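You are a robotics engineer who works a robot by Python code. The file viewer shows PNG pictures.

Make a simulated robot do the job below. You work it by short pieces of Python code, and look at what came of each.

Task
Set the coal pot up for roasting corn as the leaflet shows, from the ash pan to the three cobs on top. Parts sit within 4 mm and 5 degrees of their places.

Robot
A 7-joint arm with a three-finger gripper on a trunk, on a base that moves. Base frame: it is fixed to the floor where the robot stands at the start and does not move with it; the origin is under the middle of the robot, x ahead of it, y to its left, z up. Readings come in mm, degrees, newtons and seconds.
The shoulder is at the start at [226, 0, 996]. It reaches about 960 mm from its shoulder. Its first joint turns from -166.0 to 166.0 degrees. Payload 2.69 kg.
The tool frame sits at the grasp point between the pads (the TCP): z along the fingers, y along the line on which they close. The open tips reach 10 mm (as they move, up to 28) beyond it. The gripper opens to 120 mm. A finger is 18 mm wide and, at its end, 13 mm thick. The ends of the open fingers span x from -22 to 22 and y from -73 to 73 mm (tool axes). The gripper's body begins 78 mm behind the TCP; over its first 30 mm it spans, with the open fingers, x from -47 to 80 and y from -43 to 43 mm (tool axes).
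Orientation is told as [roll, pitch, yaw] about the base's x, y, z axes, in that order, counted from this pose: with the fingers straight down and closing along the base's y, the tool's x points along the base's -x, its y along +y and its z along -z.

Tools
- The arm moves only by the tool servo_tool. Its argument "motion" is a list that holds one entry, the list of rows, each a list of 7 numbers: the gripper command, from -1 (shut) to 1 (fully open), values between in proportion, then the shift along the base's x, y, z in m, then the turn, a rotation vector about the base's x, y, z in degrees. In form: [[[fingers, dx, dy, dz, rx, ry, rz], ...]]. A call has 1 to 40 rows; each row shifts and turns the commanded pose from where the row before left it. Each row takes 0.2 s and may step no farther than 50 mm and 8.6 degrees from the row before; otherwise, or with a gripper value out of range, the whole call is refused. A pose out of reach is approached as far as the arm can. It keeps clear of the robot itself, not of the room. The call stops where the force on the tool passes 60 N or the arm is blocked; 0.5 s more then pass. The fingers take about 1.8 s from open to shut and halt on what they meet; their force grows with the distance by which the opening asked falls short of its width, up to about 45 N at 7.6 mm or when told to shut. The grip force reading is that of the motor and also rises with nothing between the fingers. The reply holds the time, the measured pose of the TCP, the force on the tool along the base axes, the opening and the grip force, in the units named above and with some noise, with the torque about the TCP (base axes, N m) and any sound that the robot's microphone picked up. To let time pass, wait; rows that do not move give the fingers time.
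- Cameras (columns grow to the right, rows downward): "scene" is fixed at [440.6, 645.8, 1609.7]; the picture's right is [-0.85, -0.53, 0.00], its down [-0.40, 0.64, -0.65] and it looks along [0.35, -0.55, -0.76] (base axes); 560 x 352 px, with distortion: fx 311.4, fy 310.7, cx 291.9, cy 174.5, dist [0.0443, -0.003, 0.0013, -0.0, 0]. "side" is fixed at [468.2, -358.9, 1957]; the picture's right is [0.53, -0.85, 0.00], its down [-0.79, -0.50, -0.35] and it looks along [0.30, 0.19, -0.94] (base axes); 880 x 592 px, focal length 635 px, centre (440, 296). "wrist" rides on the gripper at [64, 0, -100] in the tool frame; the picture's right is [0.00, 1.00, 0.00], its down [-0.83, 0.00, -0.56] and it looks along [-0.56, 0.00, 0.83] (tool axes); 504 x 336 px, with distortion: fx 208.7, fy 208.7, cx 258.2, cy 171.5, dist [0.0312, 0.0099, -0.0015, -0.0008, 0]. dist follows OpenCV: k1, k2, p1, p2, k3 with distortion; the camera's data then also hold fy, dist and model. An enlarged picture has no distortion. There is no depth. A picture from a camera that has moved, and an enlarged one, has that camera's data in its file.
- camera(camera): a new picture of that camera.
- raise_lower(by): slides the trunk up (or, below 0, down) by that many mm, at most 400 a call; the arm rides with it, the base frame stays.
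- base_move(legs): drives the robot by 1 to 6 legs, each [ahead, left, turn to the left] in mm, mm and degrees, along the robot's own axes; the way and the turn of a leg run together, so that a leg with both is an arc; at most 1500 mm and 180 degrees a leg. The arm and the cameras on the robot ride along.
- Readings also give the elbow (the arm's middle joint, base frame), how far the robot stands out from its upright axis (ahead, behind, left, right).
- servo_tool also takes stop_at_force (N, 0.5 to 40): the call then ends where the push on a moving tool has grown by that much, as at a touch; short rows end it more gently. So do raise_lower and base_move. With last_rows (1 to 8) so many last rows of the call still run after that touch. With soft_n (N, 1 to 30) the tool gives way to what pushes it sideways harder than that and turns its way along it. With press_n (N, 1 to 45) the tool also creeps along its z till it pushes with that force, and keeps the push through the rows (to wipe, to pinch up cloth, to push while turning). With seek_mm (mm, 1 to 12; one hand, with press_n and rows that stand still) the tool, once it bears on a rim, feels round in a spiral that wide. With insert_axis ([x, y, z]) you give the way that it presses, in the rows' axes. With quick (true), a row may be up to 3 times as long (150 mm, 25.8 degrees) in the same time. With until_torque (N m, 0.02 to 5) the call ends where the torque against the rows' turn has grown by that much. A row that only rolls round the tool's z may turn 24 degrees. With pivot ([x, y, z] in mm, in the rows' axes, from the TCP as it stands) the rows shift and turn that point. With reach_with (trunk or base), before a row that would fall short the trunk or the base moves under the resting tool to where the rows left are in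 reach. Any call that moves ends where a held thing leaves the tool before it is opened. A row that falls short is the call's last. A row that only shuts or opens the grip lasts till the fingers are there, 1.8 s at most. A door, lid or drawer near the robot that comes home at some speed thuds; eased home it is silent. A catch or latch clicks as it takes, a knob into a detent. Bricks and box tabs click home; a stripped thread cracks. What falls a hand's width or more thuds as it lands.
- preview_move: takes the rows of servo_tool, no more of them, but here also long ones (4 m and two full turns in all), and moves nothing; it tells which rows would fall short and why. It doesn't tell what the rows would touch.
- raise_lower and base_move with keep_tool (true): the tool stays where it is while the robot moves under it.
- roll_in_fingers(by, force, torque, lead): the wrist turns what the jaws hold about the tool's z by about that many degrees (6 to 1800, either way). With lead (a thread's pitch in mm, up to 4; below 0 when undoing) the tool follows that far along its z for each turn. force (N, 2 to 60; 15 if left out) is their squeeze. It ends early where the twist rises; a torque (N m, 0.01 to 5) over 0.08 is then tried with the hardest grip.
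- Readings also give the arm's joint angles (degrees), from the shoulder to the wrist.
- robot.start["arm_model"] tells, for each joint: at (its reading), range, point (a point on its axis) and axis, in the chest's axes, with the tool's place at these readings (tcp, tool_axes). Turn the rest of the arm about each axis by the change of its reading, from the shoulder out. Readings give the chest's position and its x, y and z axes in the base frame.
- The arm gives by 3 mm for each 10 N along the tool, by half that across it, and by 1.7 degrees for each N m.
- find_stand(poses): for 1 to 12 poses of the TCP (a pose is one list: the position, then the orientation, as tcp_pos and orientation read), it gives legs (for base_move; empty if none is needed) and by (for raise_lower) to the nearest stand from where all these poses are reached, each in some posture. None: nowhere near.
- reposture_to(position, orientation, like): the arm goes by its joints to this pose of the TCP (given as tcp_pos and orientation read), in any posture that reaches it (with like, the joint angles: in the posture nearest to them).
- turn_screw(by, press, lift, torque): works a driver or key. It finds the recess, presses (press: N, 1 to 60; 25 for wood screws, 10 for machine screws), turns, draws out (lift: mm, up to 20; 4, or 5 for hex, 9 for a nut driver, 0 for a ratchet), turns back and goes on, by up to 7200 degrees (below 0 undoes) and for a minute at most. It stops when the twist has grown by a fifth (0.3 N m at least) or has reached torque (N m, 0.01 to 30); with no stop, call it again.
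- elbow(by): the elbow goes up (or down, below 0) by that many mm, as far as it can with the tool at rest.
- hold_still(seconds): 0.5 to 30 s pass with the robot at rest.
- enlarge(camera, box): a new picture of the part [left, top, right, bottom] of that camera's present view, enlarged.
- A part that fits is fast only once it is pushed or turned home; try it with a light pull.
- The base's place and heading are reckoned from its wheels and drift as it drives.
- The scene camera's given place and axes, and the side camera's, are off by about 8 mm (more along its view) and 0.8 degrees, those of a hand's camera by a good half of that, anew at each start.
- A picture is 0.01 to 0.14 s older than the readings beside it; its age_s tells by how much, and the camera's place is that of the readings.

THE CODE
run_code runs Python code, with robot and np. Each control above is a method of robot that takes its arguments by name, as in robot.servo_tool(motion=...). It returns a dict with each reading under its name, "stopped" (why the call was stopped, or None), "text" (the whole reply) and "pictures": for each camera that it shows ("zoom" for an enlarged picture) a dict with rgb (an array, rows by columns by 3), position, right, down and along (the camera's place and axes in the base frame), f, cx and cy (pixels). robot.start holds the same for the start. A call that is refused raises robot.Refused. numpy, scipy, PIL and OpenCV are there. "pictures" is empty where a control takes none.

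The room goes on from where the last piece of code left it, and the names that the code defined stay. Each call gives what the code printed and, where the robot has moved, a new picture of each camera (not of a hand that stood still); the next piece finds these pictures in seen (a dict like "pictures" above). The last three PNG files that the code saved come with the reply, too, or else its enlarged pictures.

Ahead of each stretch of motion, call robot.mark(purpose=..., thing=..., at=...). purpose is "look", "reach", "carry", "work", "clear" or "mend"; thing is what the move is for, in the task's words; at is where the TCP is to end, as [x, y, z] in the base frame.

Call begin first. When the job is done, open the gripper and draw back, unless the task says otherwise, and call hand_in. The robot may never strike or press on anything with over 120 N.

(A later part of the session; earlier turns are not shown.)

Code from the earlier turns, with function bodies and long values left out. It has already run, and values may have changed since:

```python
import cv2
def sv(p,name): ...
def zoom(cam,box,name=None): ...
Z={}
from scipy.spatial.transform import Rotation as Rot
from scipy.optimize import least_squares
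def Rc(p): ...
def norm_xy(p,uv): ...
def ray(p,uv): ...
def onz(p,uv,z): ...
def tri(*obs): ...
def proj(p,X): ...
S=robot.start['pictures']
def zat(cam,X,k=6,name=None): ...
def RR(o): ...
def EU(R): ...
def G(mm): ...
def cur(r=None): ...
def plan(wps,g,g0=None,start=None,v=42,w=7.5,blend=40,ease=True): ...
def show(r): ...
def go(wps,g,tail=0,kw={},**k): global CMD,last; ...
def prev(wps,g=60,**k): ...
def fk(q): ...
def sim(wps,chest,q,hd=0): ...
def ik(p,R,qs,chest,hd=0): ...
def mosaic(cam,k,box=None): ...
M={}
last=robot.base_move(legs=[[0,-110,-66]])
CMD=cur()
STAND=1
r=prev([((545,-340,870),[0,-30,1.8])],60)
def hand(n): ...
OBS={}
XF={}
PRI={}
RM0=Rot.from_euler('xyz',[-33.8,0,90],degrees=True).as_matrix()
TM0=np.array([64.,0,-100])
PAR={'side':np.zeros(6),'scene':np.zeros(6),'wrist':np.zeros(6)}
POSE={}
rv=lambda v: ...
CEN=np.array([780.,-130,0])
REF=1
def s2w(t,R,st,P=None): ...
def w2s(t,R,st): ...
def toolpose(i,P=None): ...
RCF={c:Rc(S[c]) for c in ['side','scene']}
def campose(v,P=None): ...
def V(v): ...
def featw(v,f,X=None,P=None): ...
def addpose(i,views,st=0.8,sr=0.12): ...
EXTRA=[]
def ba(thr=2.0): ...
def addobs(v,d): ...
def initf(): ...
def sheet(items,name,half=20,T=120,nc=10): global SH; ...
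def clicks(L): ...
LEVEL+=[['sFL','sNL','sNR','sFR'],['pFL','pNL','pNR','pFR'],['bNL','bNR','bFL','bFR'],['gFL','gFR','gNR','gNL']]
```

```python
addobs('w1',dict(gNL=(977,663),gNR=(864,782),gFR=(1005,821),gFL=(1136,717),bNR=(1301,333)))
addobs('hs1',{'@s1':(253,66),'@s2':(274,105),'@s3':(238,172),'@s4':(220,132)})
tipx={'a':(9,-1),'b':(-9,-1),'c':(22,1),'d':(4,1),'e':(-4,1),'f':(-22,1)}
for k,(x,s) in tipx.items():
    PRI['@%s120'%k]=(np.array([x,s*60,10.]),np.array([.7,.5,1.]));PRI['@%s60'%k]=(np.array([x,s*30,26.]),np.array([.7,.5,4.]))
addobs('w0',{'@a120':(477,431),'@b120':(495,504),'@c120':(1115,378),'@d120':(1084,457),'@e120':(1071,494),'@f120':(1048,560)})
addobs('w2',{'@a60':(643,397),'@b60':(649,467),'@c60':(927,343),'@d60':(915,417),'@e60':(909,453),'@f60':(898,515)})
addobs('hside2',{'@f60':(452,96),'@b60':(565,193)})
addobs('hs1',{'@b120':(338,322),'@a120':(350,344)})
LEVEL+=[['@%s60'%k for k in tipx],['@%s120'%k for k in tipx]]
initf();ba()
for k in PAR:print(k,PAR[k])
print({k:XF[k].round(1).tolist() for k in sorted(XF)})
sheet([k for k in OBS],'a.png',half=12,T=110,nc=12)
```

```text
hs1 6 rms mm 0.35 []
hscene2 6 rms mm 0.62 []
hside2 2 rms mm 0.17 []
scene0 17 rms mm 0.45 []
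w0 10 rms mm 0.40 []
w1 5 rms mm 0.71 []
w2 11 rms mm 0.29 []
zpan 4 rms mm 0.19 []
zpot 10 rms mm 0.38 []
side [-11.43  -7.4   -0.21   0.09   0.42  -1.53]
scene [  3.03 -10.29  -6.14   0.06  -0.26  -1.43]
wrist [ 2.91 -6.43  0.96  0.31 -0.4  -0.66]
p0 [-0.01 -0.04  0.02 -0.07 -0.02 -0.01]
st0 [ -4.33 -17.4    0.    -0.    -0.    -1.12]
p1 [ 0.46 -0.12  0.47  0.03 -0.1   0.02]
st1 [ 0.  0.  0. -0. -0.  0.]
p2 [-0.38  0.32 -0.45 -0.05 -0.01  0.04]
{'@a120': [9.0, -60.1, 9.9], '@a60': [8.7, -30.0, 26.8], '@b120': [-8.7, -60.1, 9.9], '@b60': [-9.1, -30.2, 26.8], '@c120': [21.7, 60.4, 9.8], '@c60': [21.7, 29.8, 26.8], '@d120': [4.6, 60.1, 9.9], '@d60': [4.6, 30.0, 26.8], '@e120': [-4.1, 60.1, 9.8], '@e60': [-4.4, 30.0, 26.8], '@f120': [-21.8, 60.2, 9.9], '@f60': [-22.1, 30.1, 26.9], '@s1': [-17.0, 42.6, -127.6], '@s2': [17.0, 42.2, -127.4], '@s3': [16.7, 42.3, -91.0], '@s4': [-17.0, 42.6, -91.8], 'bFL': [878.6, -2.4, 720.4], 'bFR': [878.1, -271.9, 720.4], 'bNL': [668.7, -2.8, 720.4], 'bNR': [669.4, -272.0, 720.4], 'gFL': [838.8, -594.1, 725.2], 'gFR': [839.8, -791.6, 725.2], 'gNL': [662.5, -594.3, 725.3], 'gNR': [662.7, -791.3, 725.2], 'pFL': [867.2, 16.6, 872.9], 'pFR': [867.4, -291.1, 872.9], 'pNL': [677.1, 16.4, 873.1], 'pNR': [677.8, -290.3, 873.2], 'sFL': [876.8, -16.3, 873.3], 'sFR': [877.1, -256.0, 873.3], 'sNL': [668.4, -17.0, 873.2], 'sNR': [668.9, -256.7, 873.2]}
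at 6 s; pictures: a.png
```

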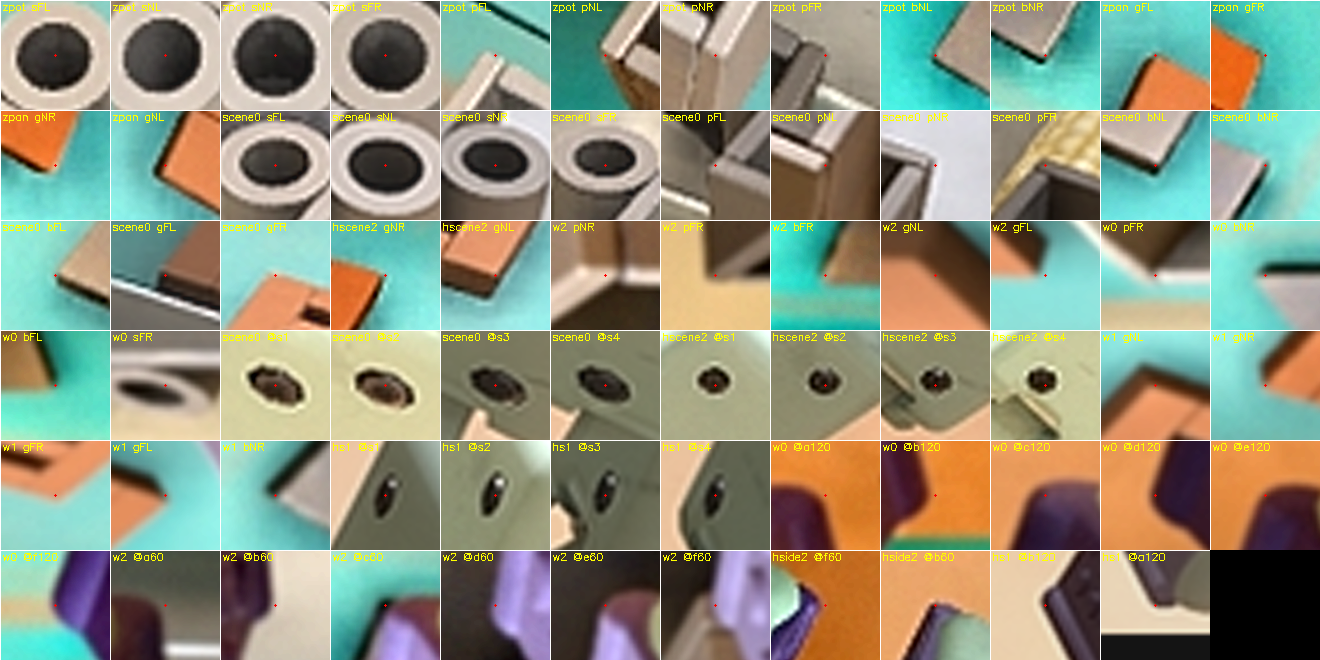

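```python
np.set_printoptions(precision=1,suppress=True,linewidth=170)
def onplane(p,uv,ax,val):
    o,d=ray(p,uv);return o+d*(val-o[ax])/d[ax]
def ortho(v,z,x0,x1,y0,y1,k=3,grid=20,name=None,gain=1.):
    """top view: up = +x, left = +y"""
    p=V(v) if isinstance(v,str) else v
    ys=y1-np.arange(int((y1-y0)*k))/k;xs=x1-np.arange(int((x1-x0)*k))/k
    W=np.stack([*np.meshgrid(xs,ys,indexing='ij'),np.full((len(xs),len(ys)),z)],-1);c=(W-p['position'])@Rc(p)
    im=cv2.remap(p['rgb'],(c[...,0]/c[...,2]*p['f']+p['cx']).astype('f4'),(c[...,1]/c[...,2]*p['f']+p['cy']).astype('f4'),cv2.INTER_CUBIC);im[c[...,2]<0]=0
    im=np.clip(im*gain,0,255).astype(np.uint8);o=im.copy()
    if grid:
        for x in np.arange(np.ceil(x0/grid)*grid,x1,grid):r=int(round((x1-x)*k));cv2.line(o,(0,r),(9999,r),(0,255,255),1);cv2.putText(im,'%d'%x,(1,r-2),0,.38,(255,255,0),1)
        for y in np.arange(np.ceil(y0/grid)*grid,y1,grid):c_=int(round((y1-y)*k));cv2.line(o,(c_,0),(c_,9999),(0,255,255),1);cv2.putText(im,'%d'%y,(c_+1,10),0,.38,(255,255,0),1)
        im=cv2.addWeighted(im,.8,o,.2,0)
    if name:sv(im,name)
    return im
def boxe(c,s,R=np.eye(3)):
    E=[];s=np.array(s)/2
    for a in range(3):
        for i in(-1,1):
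            for j in(-1,1):
                u=np.roll([1,i,j],a)*s;w=np.roll([-1,i,j],a)*s;E.append((c+R@u,c+R@w))
    return E
def over(v,E,name=None,pad=30,size=700,gain=1.):
    p=V(v) if isinstance(v,str) else v;U=proj(p,np.array(E).reshape(-1,3));h,w=p['rgb'].shape[:2]
    lo=np.maximum(U.min(0)-pad,0);hi=np.minimum(U.max(0)+pad,[w,h]);s=size/max(hi-lo)
    im=cv2.warpAffine(p['rgb'],np.array([[s,0,-s*lo[0]],[0,s,-s*lo[1]]]),tuple(int(a) for a in (hi-lo)*s),flags=cv2.INTER_CUBIC);im=np.clip(im*gain,0,255).astype(np.uint8)
    for a,b in ((U-lo)*s*16).reshape(-1,2,2):cv2.line(im,tuple(int(x) for x in a),tuple(int(x) for x in b),(255,0,0),1,cv2.LINE_AA,4)
    if name:sv(im,name)
    return im
def hcat(ims,name):
    h=max(i.shape[0] for i in ims);sv(np.hstack([np.pad(i,((0,h-i.shape[0]),(0,4),(0,0))) for i in ims]),name)
w=V('w2')
print('tab L',tri((V('zknob'),(432,264)),(w,(541,389)),(V('hscene2'),(50,193))),'tab R',tri((V('zknob'),(474,287)),(w,(519,388))))
print('pan NR',tri((V('zknob'),(820,468)),(w,(332,400)),(V('hscene2'),(82,128))),'NL',tri((V('zknob'),(119,62)),(w,(728,411))))
print('slot L foot',onz(w,(1391,376),720.4),'slot L top',onplane(w,(1447,479),0,677.3),onplane(w,(1165,473),0,677.3),'R foot',onz(V('w1'),(1371,285),720.4))
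hcat([ortho('side1',749,635,880,-560,-345,3),ortho('scene1',749,635,880,-560,-345,3)],'a.png')
E=boxe(np.array([661.,-453,738]),[22,32,26])
hcat([over(v,E,size=400) for v in ['zknob','w2','hscene2']],'b.png')
```

```text
tab L (array([ 680.6, -452.8,  746.3]), [0.8, 2.4, 2.4]) tab R (array([ 682.2, -463.4,  742.2]), [0.0, 0.0])
pan NR (array([ 686.2, -549.8,  751. ]), [1.5, 1.6, 2.7]) NL (array([ 684.6, -366.1,  750. ]), [0.7, 0.7])
slot L foot [680.5 -36.2 720.4] slot L top [677.3 -39.9 780.2] [ 677.3 -169.8  781.1] R foot [ 681.8 -234.6  720.4]
at 6 s; pictures: a.png, b.png
```

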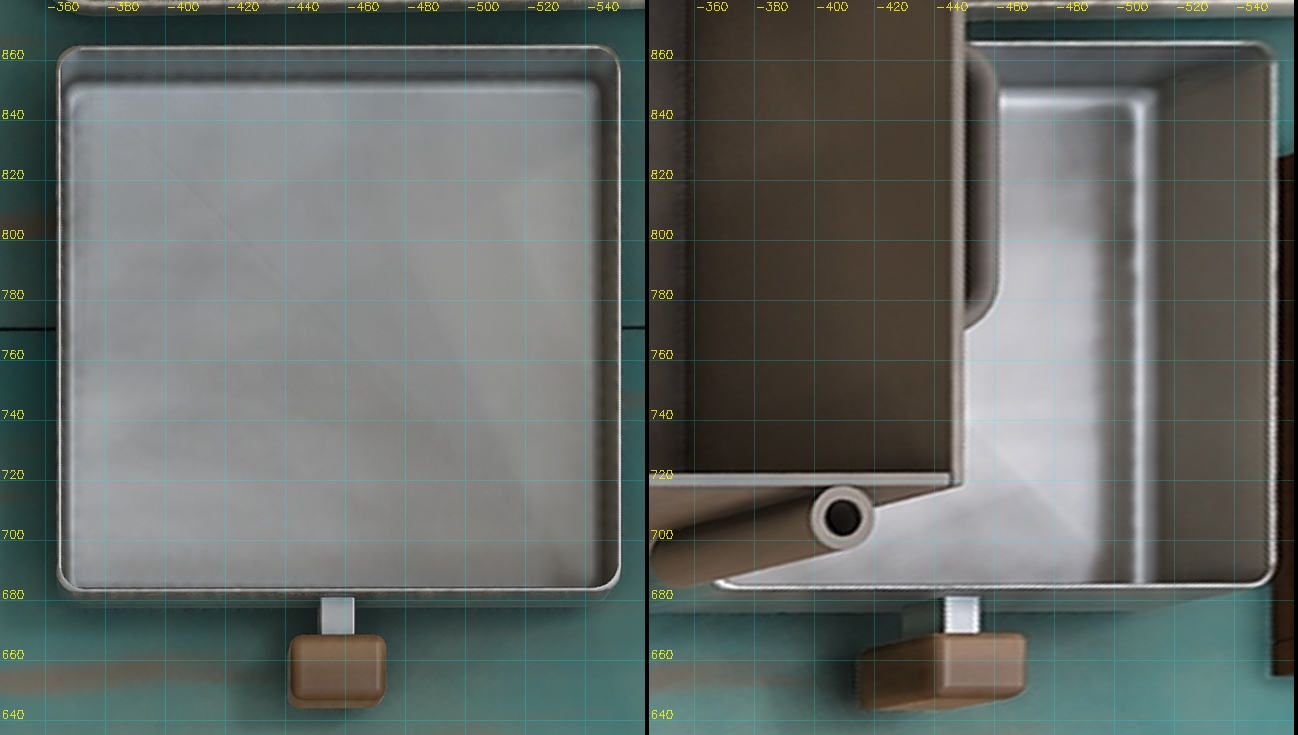

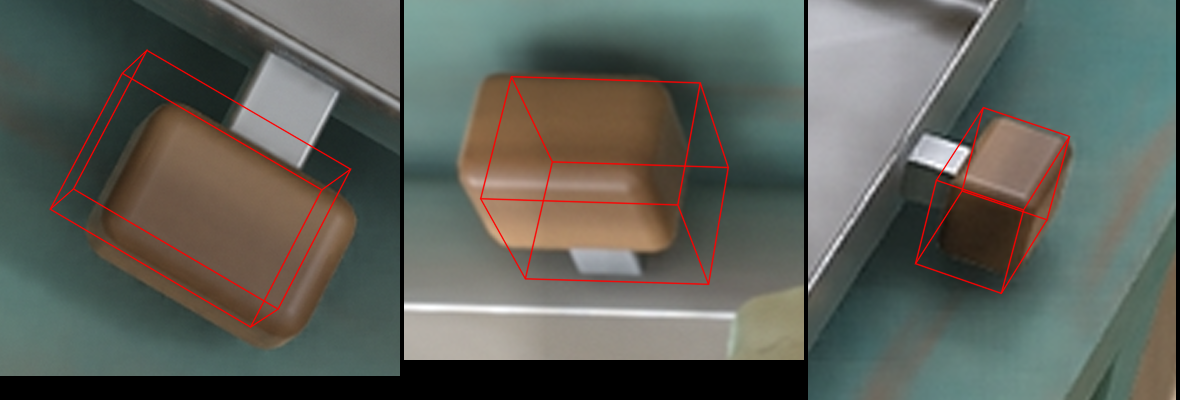

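```python
print(toolpose('2')[0],EU(toolpose('2')[1]),toolpose('1')[0],EU(toolpose('1')[1]))
CMD=toolpose('2')
def snap(n,k=3,hd=True):
    n=str(n);M['w'+n]=mosaic('wrist',k);vs=['w'+n]
    if hd:hand(n);vs+=['hside'+n,'hscene'+n]
    addpose(n,vs);print('pose',n,POSE[n][0],EU(POSE[n][1]).round(2).tolist(),'cmd diff',POSE[n][0]-CMD[0],Rot.from_matrix(POSE[n][1]@CMD[1].T).as_rotvec(degrees=True).round(2).tolist())
robot.mark(purpose='reach',thing='ash pan',at=[646.5,-457.5,756.5])
o=[0,-30,0]
go([((622,-457.5,805),o),((646.5,-457.5,756.5),o)],52,blend=30,v=35)
snap(3)
E=boxe(np.array([657.5,-457.5,736]),[22,32,26])+boxe(np.array([774,-458,733.7]),[182,188,32.6])
over('w3',E,'a.png',size=1100);hcat([M['hside3']['rgb'],M['hscene3']['rgb']],'b.png')
```

```text
[ 544.9 -351.6  864.2] [ -0.1 -30.    1.6] [ 343.2 -350.2  997.7] [  0.1  -0.  -66.3]
8 rows; cmd [ 646.5 -457.5  756.5] [  0. -30.   0.]
{'stopped': None, 'time_s': 8.4, 'tcp_pos': [644.2, -456.8, 764.5], 'orientation': [1.1, -30.8, -0.1], 'wrist_force': [-3.4, 0.6, 12.2], 'moment': [0.38, -0.15, 0.2], 'finger_gap': 52.5, 'finger_force': 1.3, 'joint angles': [1.7, 85.6, -90.6, 99.1, -110.3, 63.4, -145.7], 'elbow': [199.6, -618.9, 967.9], 'chest position': [-8.5, -204.5, 996.9]}
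pose 3 [ 644.1 -456.5  764.3] [1.06, -30.74, 0.09] cmd diff [-2.4  1.   7.8] [0.91, -0.74, 0.62]
at 8 s; pictures: scene, wrist, side, a.png, b.png
```

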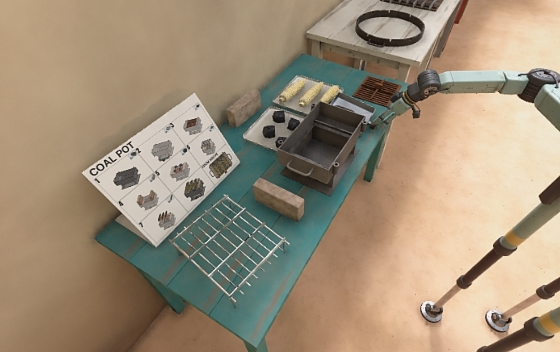

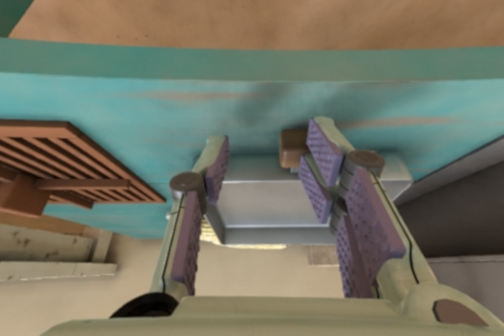

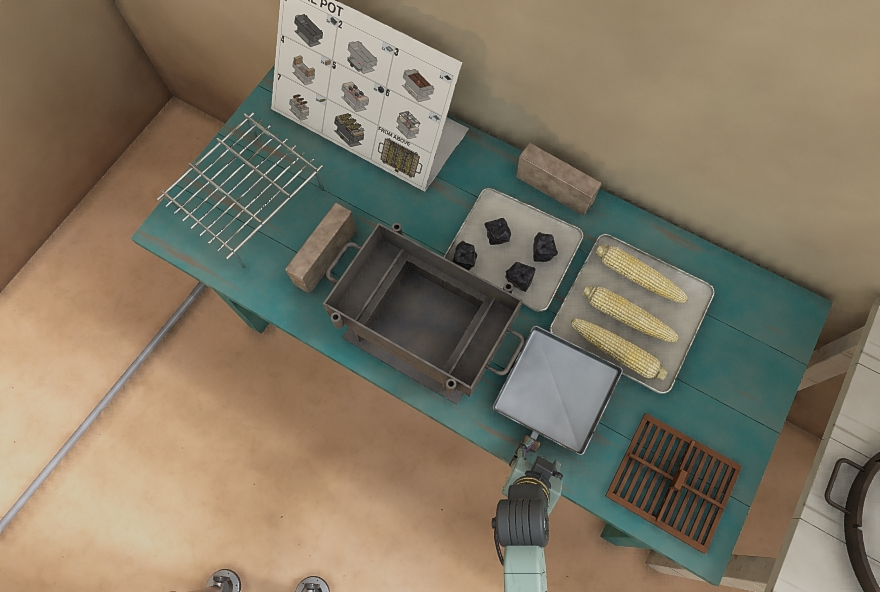

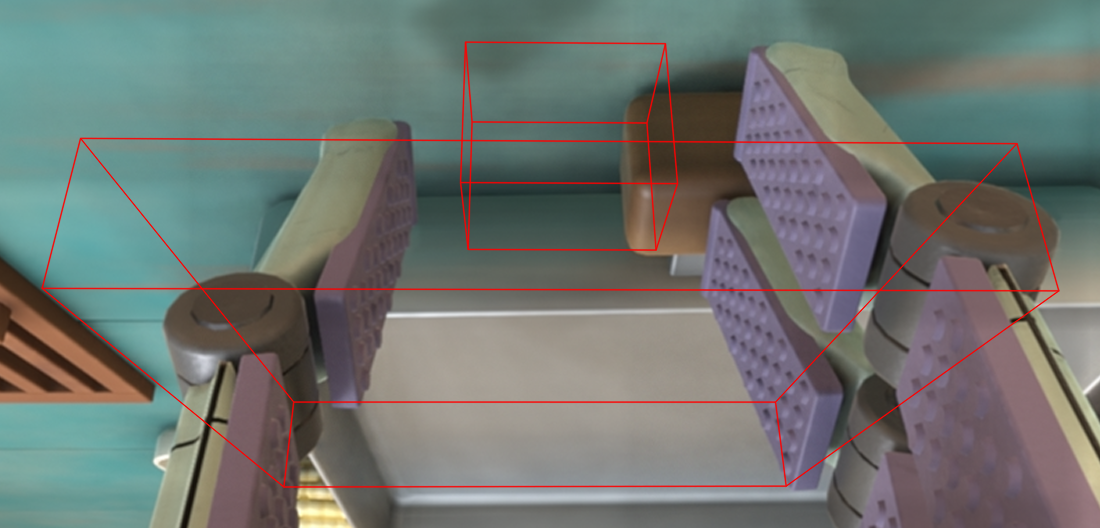

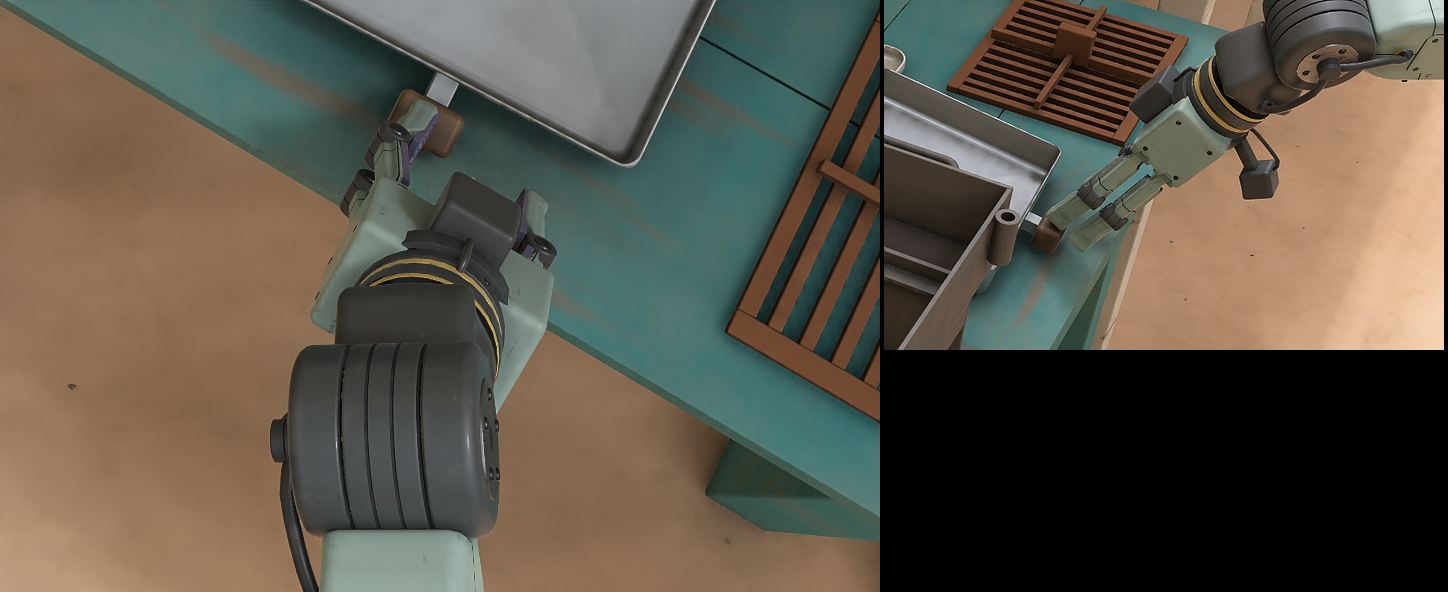

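```python
k3=onz(V('hside3'),(427,123),745);print(k3)
robot.mark(purpose='mend',thing='ash pan',at=[640,float(k3[1]),795])
go([((636,-457,785),o),((640,k3[1],795),o)],56,blend=12,v=25)
snap(4)
def fx(cam,X,k,n):
    p=zat(cam,X,k);p.update(cam=cam,stand=STAND);M[n]=p;return n
fx('side',[770,-430,745],3.5,'t1');fx('scene',[770,-430,745],6,'t2')
hcat([ortho('t1',750,635,920,-560,-315,2.6),ortho('t2',750,635,920,-560,-315,2.6)],'a.png');sv(M['w4']['rgb'][100:750,200:1400],'b.png')
```

```text
[ 670.8 -429.9  745. ]
5 rows; cmd [ 640.  -429.9  795. ] [  0. -30.   0.]
{'stopped': None, 'time_s': 9.9, 'tcp_pos': [640.1, -429.1, 796.2], 'orientation': [0.0, -30.1, 0.1], 'wrist_force': [0.2, -0.5, -0.3], 'moment': [-0.04, 0.0, 0.0], 'finger_gap': 56.7, 'finger_force': 0.1, 'joint angles': [-0.3, 89.1, -88.8, 102.1, -109.2, 67.2, -140.6], 'elbow': [207.8, -612.1, 987.9], 'chest position': [-7.5, -205.0, 996.2]}
pose 4 [ 640.1 -429.   795.7] [-0.05, -30.1, 0.23] cmd diff [0.1 0.9 0.7] [-0.04, -0.1, 0.21]
at 10 s; pictures: scene, wrist, side, a.png, b.png
```

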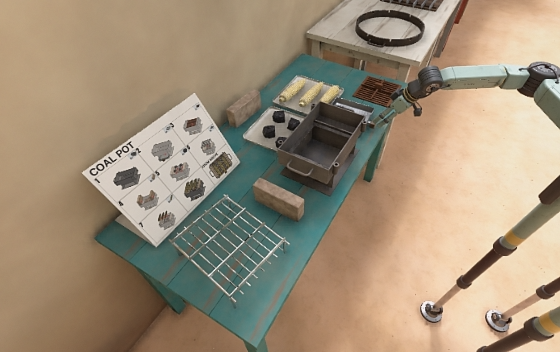

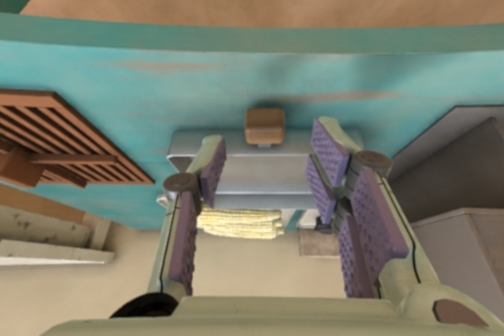

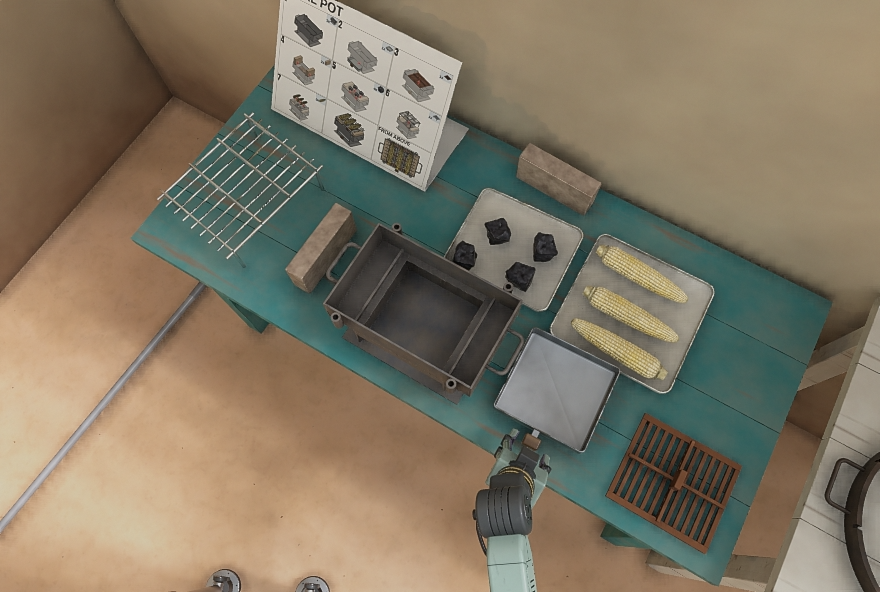

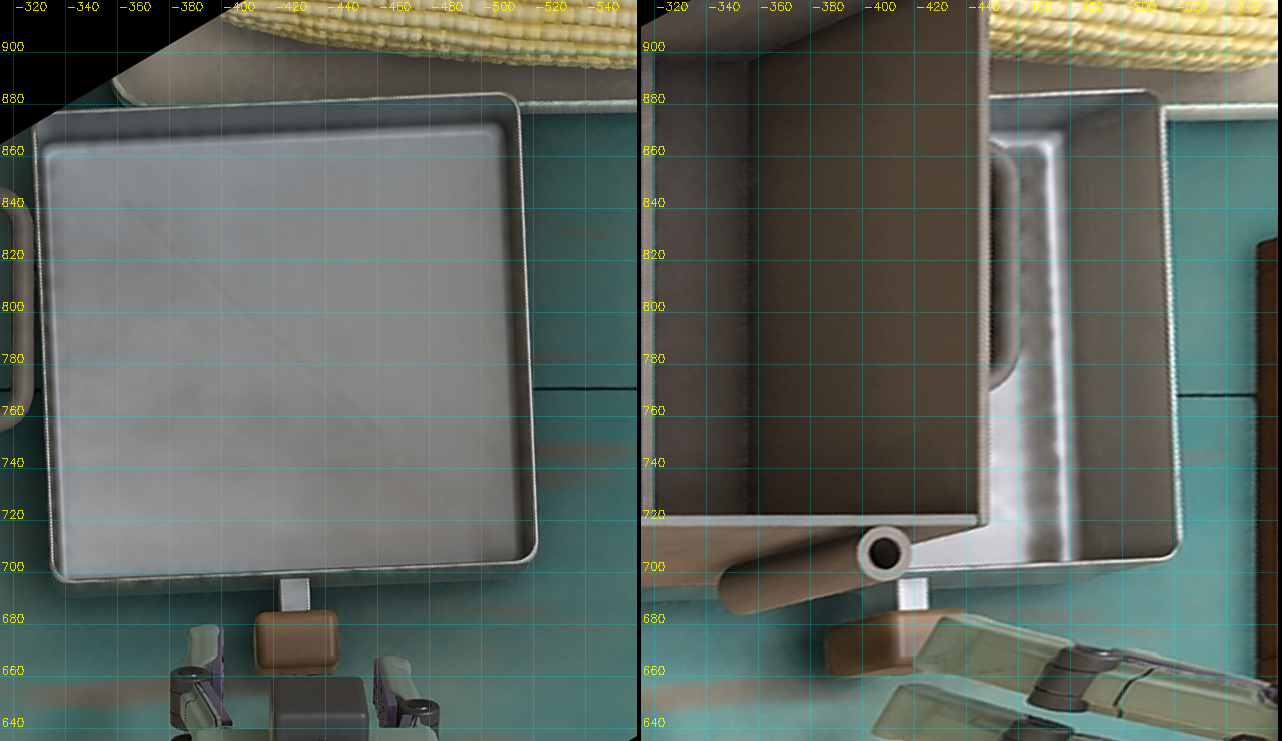

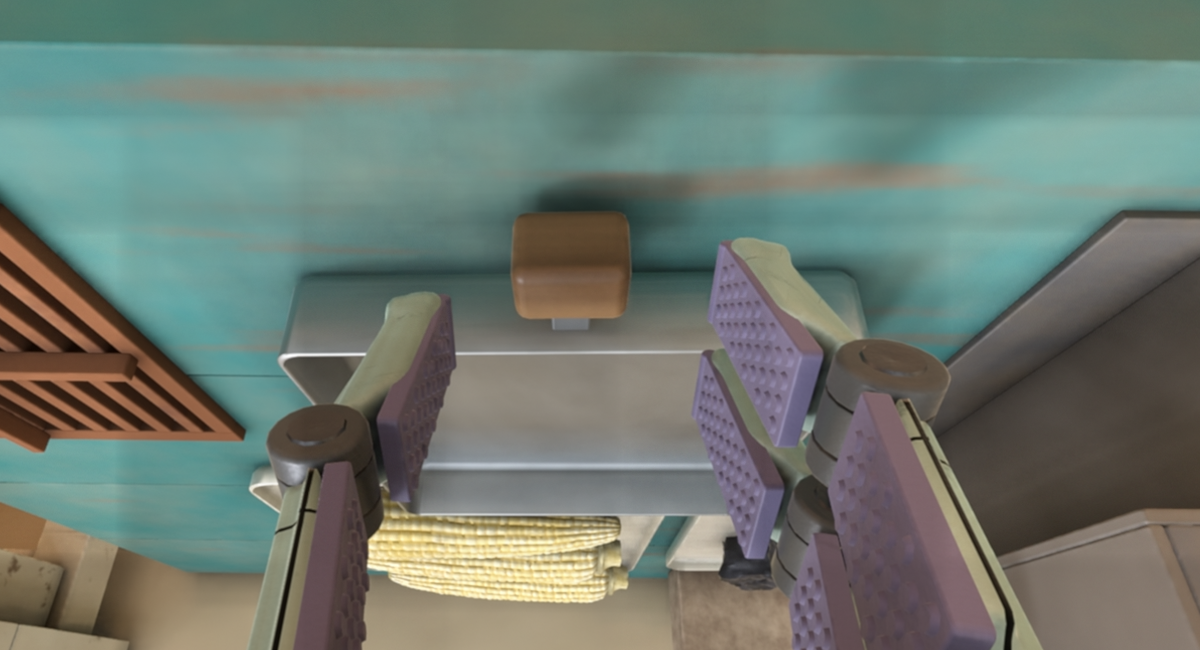

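```python
robot.mark(purpose='reach',thing='ash pan',at=[662.7,-429.8,756])
o=[0,-30,2.3]
go([((662.7,-429.8,756),o)],50,v=22)
snap(5)
Rp=rv([0,0,2.4]);kc=np.array([673.7,-429,736])
def panE(kc,Rp): return boxe(kc,[22,32,26],Rp)+boxe(kc+Rp@[116.5,0,-2.3],[182,188,32.6],Rp)
over('w5',panE(kc,Rp),'a.png',size=1100)
```

```text
4 rows; cmd [ 662.7 -429.8  756. ] [ -0.  -30.    2.3]
{'stopped': None, 'time_s': 11.1, 'tcp_pos': [661.7, -428.7, 754.9], 'orientation': [0.1, -30.0, 2.4], 'wrist_force': [0.0, 0.4, 0.2], 'moment': [-0.04, 0.03, -0.01], 'finger_gap': 50.5, 'finger_force': 0.1, 'joint angles': [-3.1, 86.2, -91.9, 96.5, -110.6, 63.2, -145.1], 'elbow': [221.4, -600.5, 969.5], 'chest position': [-7.5, -205.1, 996.2]}
pose 5 [ 661.6 -429.3  755.2] [0.01, -29.97, 2.48] cmd diff [-1.1  0.5 -0.8] [0.01, 0.03, 0.19]
at 11 s; pictures: scene, wrist, side, a.png
```

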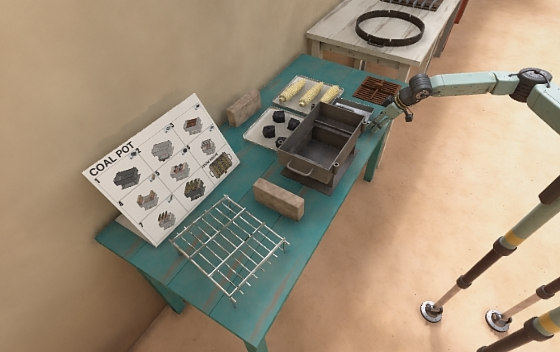

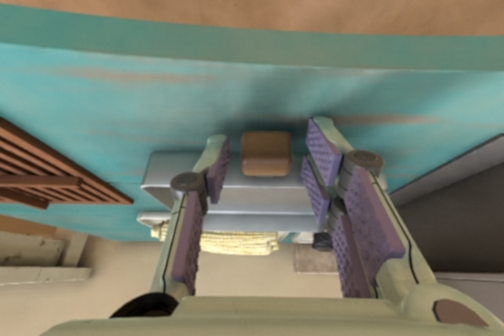

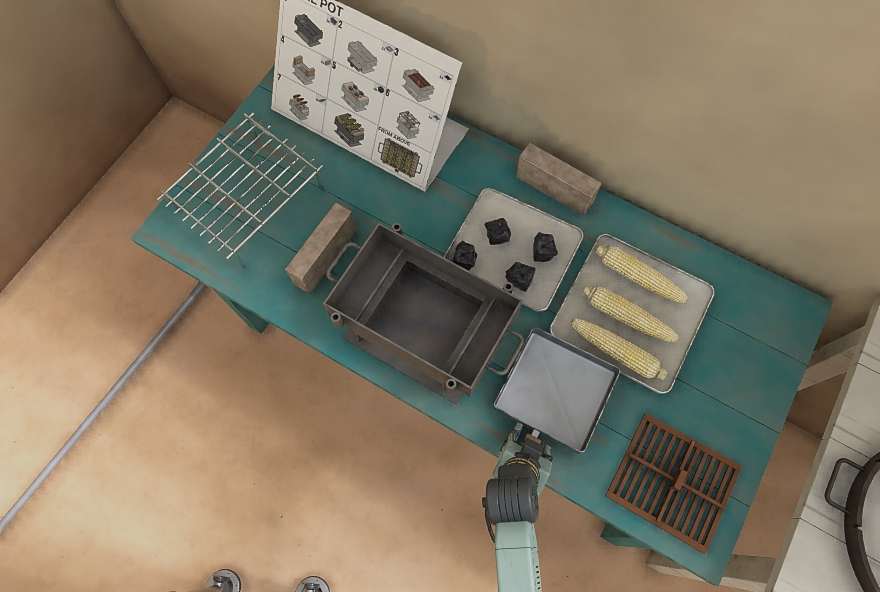

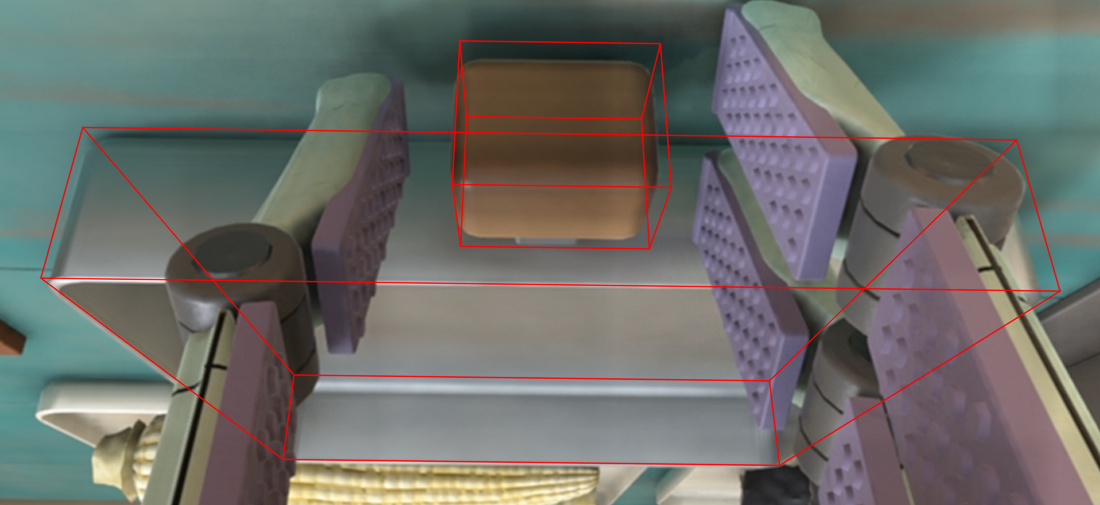

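```python
def grip(mm):
    global last
    last=robot.servo_tool(motion=[[[G(mm),0,0,0,0,0,0]]]);show(last)
grip(0)
robot.mark(purpose='carry',thing='ash pan',at=[440,-136.8,770])
go([((659,-430,776),o)],0,v=12)
snap(6)
t5,R5=toolpose('5');kT=R5.T@(kc+[0,-.7,0]-t5);RT=R5.T@Rp
t,R=toolpose('6');E=panE(t+R@kT,R@RT)
fx('scene',[770,-430,765],6,'t2')
hcat([over('w6',E,size=900),over('t2',E,size=500)],'a.png')
```

```text
{'stopped': None, 'time_s': 12.3, 'tcp_pos': [661.6, -428.6, 755.1], 'orientation': [0.1, -30.0, 2.3], 'wrist_force': [-0.5, -0.4, -0.4], 'moment': [0.07, -0.01, -0.09], 'finger_gap': 31.8, 'finger_force': 44.8, 'joint angles': [-3.1, 86.2, -91.9, 96.5, -110.6, 63.2, -145.0], 'elbow': [221.4, -600.5, 969.5], 'chest position': [-7.5, -205.0, 996.2]}
4 rows; cmd [ 659. -430.  776.] [ -0.  -30.    2.3]
{'stopped': None, 'time_s': 13.6, 'tcp_pos': [659.5, -430.0, 776.1], 'orientation': [0.0, -29.8, 2.4], 'wrist_force': [0.8, 0.8, -3.0], 'moment': [-0.12, 0.35, -0.08], 'finger_gap': 31.8, 'finger_force': 44.8, 'joint angles': [-2.6, 88.0, -90.4, 97.5, -108.7, 64.6, -145.0], 'elbow': [223.0, -602.8, 980.4], 'chest position': [-7.3, -205.2, 996.2]}
pose 6 [ 658.6 -429.7  776.2] [-0.07, -29.78, 2.53] cmd diff [-0.4  0.3  0.2] [-0.07, 0.21, 0.2]
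at 14 s; pictures: scene, wrist, side, a.png
```

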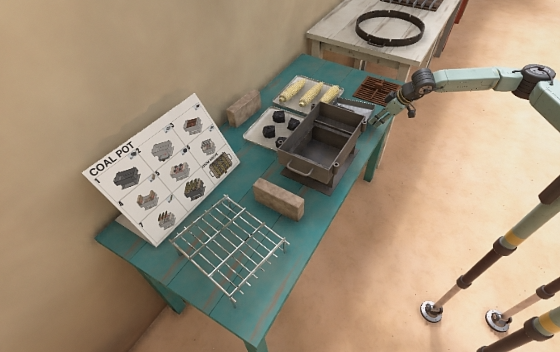

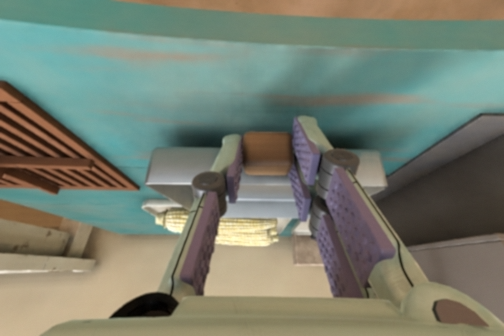

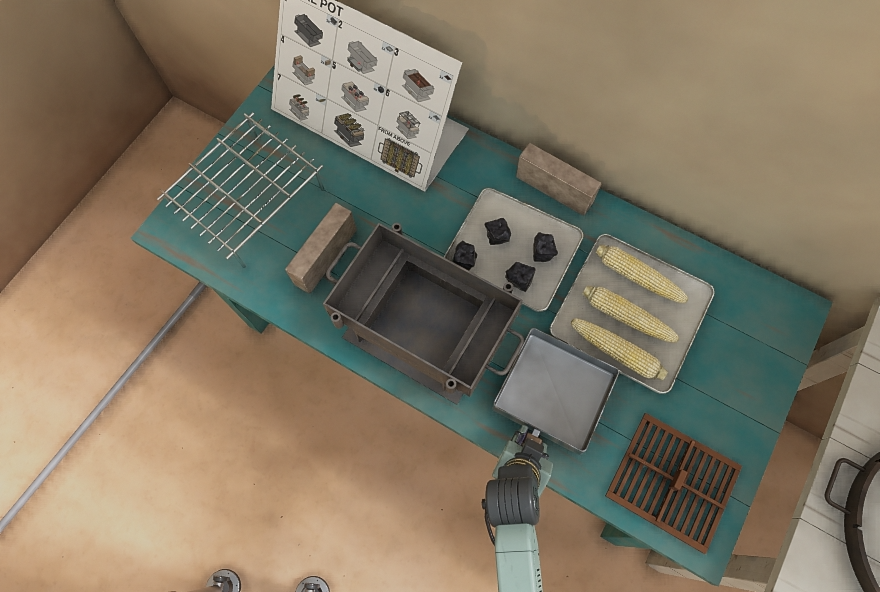

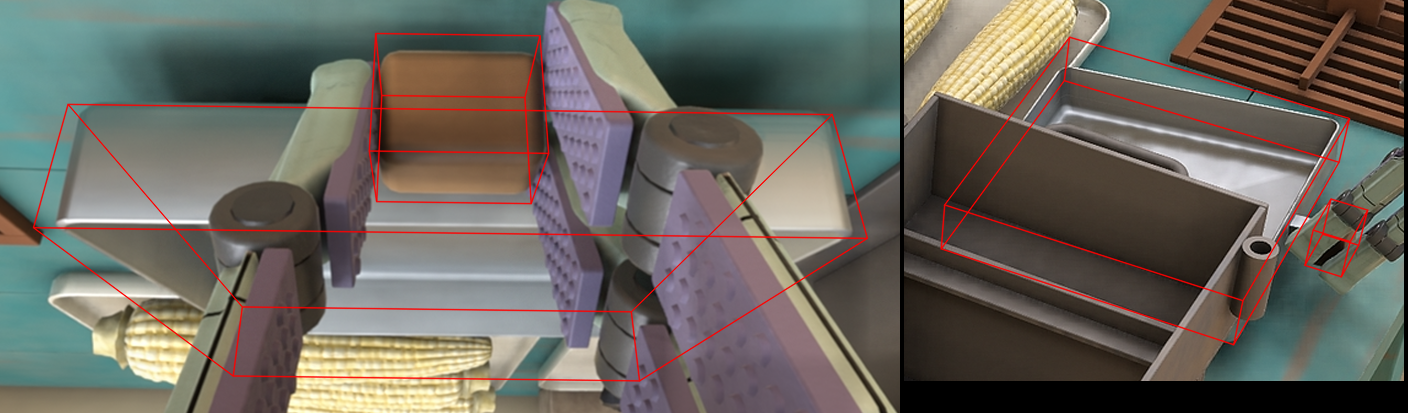

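```python
t,R=toolpose('6');ims=[]
for a in [4,5,6]:
    E=panE(t+R@kT,R@RT@rv([0,a,0]));ims.append(over('w6',E,size=1000));print(a,np.array(E).reshape(-1,3)[:,2].min())
w_=max(i.shape[1] for i in ims);sv(np.vstack([np.pad(i,((0,0),(0,w_-i.shape[1]),(0,0))) for i in ims]),'a.png')
last=robot.hold_still(seconds=0.5);show(last)
```

```text
4 723.1473220191311
5 719.5644925898363
6 715.9930243236664
{'stopped': None, 'time_s': 14.1, 'tcp_pos': [659.4, -429.9, 775.8], 'orientation': [0.0, -30.0, 2.4], 'wrist_force': [0.1, -0.6, -2.0], 'moment': [-0.08, 0.27, -0.01], 'finger_gap': 31.8, 'finger_force': 45.3, 'joint angles': [-2.5, 87.9, -90.4, 97.6, -108.8, 64.5, -144.9], 'elbow': [223.0, -602.8, 980.4], 'chest position': [-7.3, -205.1, 996.2]}
at 14 s; pictures: scene, wrist, side, a.png
```

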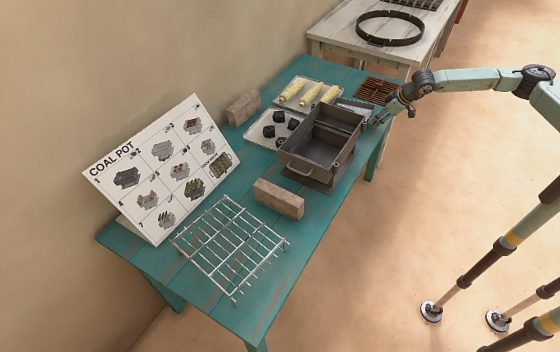

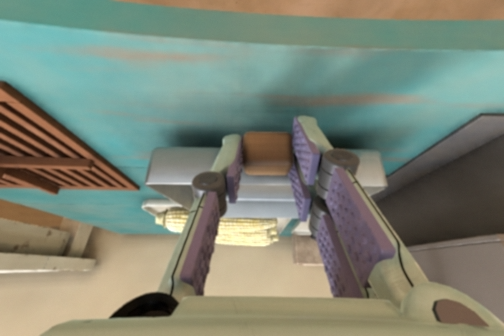

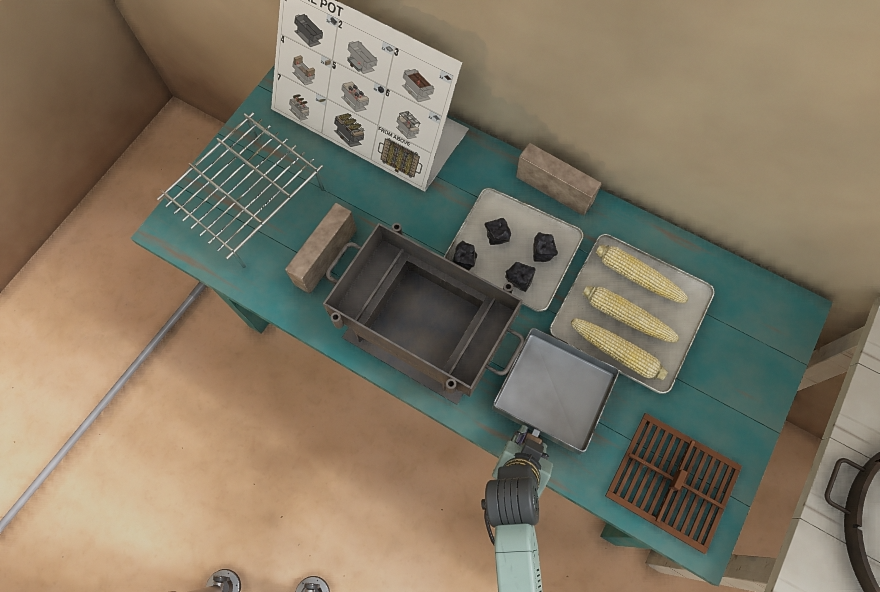

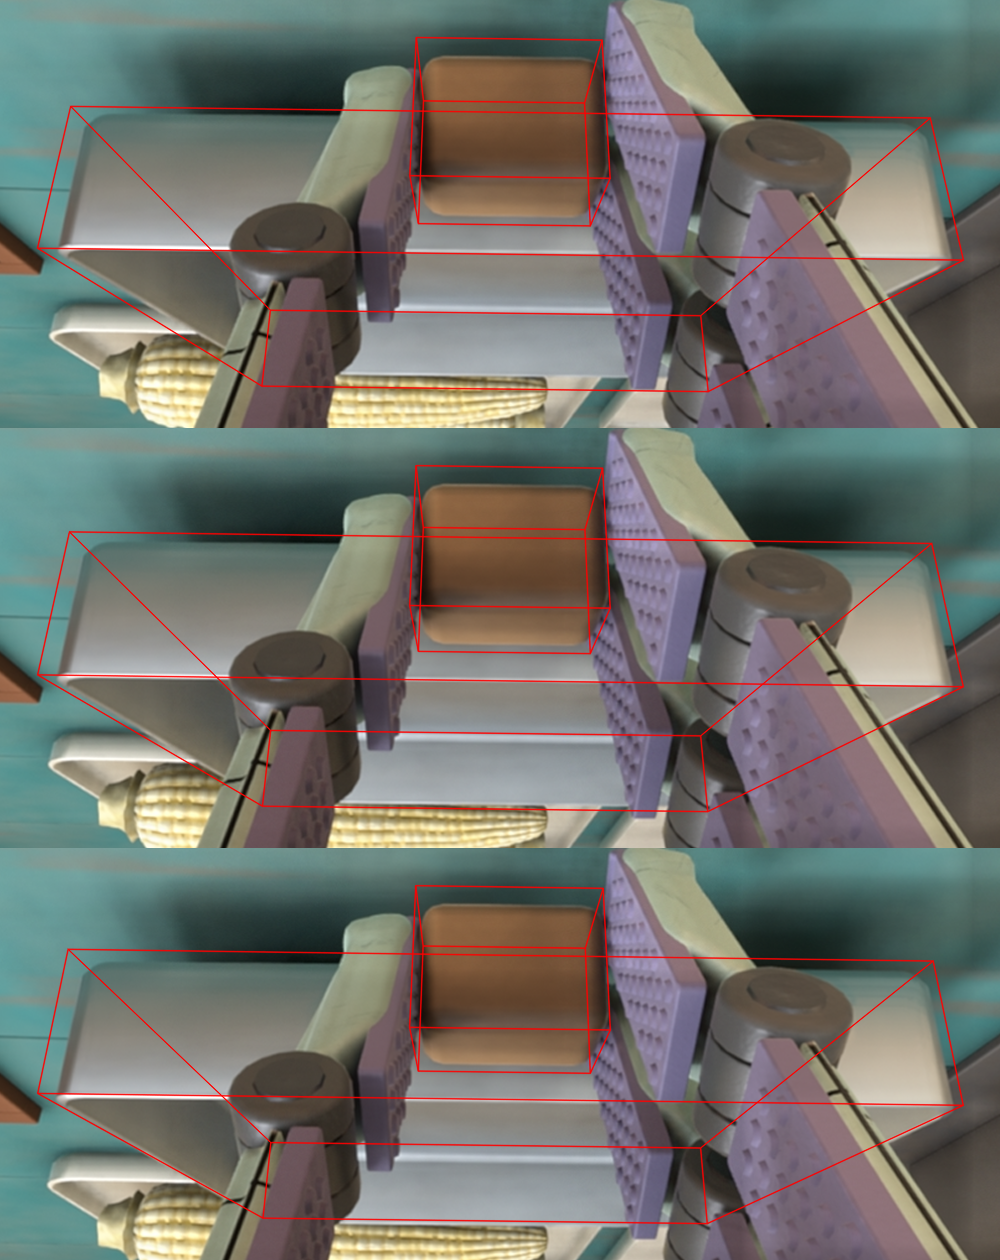

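```python
M['w6b']=mosaic('wrist',3);M['w6b']['pid']='6'
ims=[]
for v in ['w5','w6','w6b']:
    im=cv2.resize(M[v]['rgb'][560:720,690:870],None,fx=2.5,fy=2.5,interpolation=cv2.INTER_CUBIC);ims.append(im)
    a=M[v]['rgb'][:,730:790].astype(float).mean(1);yb=a[:,0]-a[:,2];g=np.gradient(yb);i=620+np.argmax(g[620:700]);print(v,i,onplane(V(v),(760,i),0,881.3 if v=='w5' else 878.8))
hcat(ims,'a.png')
fx('scene',[850,-500,745],10,'t2');hcat([M['hscene5']['rgb'],M['hscene6']['rgb']],'b.png');sv(M['t2'],'c.png')
```

```text
w5 683 [ 881.3 -419.9  751.5]
w6 641 [ 878.8 -420.4  750.2]
w6b 641 [ 878.8 -420.4  750.2]
at 14 s; pictures: a.png, b.png, c.png
```

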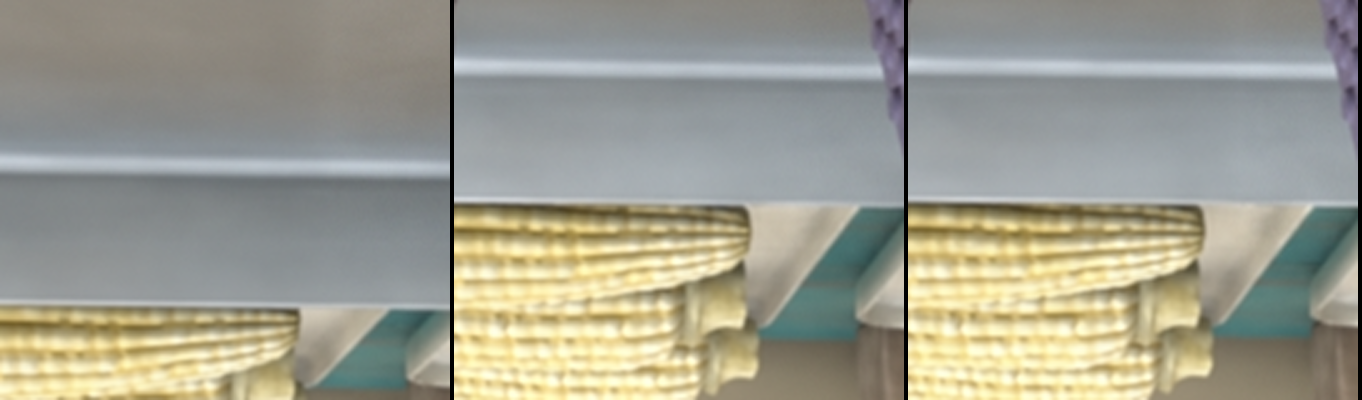

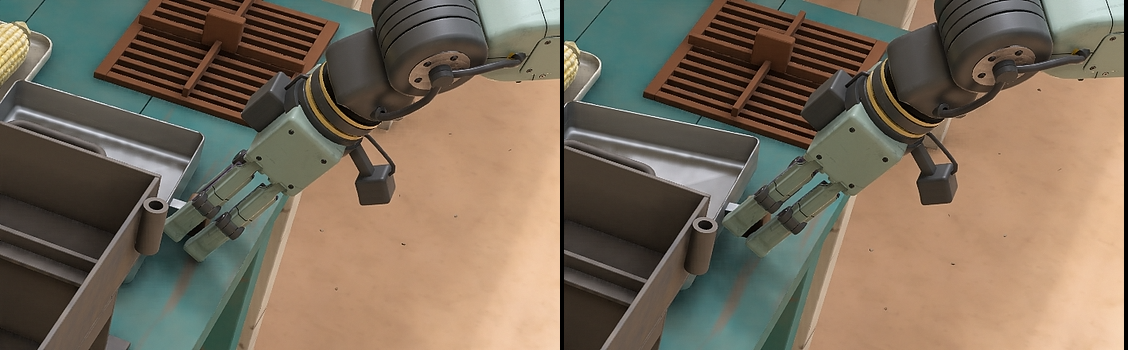

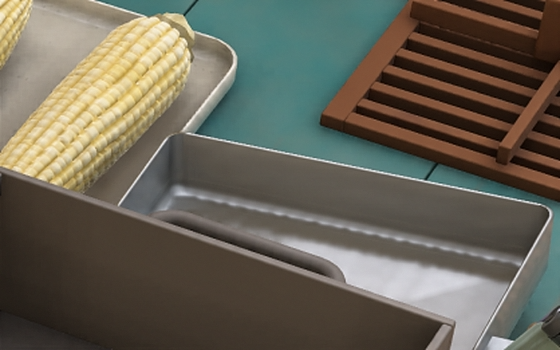

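```python
o2=[0,0,-87.6]
prev([((659,-430,756),o),((652,-430,800),o),((678,-429.3,797),o2),((678,-429.3,755),o2),((670,-430,772),o2),((470,-400,772),[0,0,-90]),((470,-137,772),None),((626,-137,760),None)])
robot.mark(purpose='mend',thing='ash pan',at=[678,-429.3,755])
go([((659,-430,756),o)],0,v=12);grip(56)
go([((652,-430,800),o),((678,-429.3,797),o2)],58,blend=15)
snap(7)
fx('side',[770,-430,745],3.5,'t1')
hcat([ortho('t1',750,635,900,-540,-315,2.6),M['w7']['rgb'][50:750,300:1200]],'a.png')
```

```text
33 every row is in reach
4 rows; cmd [ 659. -430.  756.] [ -0.  -30.    2.3]
{'stopped': None, 'time_s': 15.1, 'tcp_pos': [657.2, -428.9, 755.8], 'orientation': [0.1, -31.0, 2.4], 'wrist_force': [-1.0, 0.5, -0.2], 'moment': [0.03, -0.23, -0.02], 'finger_gap': 31.8, 'finger_force': 44.2, 'joint angles': [-1.9, 84.6, -91.5, 98.2, -112.9, 63.1, -144.4], 'elbow': [218.8, -604.3, 966.9], 'chest position': [-7.0, -204.1, 1000.3]}
{'stopped': None, 'time_s': 15.9, 'tcp_pos': [657.4, -428.9, 756.2], 'orientation': [0.1, -29.7, 2.4], 'wrist_force': [-1.0, -0.7, -0.1], 'moment': [0.02, 0.0, 0.02], 'finger_gap': 55.6, 'finger_force': 0.0, 'joint angles': [-2.6, 85.0, -91.4, 97.2, -111.6, 64.0, -145.1], 'elbow': [220.6, -601.6, 969.2], 'chest position': [-7.1, -203.9, 1000.3]}
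16 rows; cmd [ 678.  -429.3  797. ] [  0.    0.  -87.6]
{'stopped': None, 'time_s': 19.6, 'tcp_pos': [679.8, -428.5, 798.2], 'orientation': [0.3, 0.0, -87.5], 'wrist_force': [0.4, 0.9, 0.5], 'moment': [-0.05, 0.01, -0.01], 'finger_gap': 58.9, 'finger_force': 0.0, 'joint angles': [-25.3, 90.0, -84.3, 59.6, -92.9, 94.6, -74.3], 'elbow': [325.0, -507.4, 1006.7], 'chest position': [-7.2, -203.9, 1000.5]}
pose 7 [ 679.3 -428.   798.1] [0.3, 0.05, -87.4] cmd diff [1.3 1.3 1.1] [0.06, -0.3, 0.2]
at 20 s; pictures: scene, wrist, side, a.png
```

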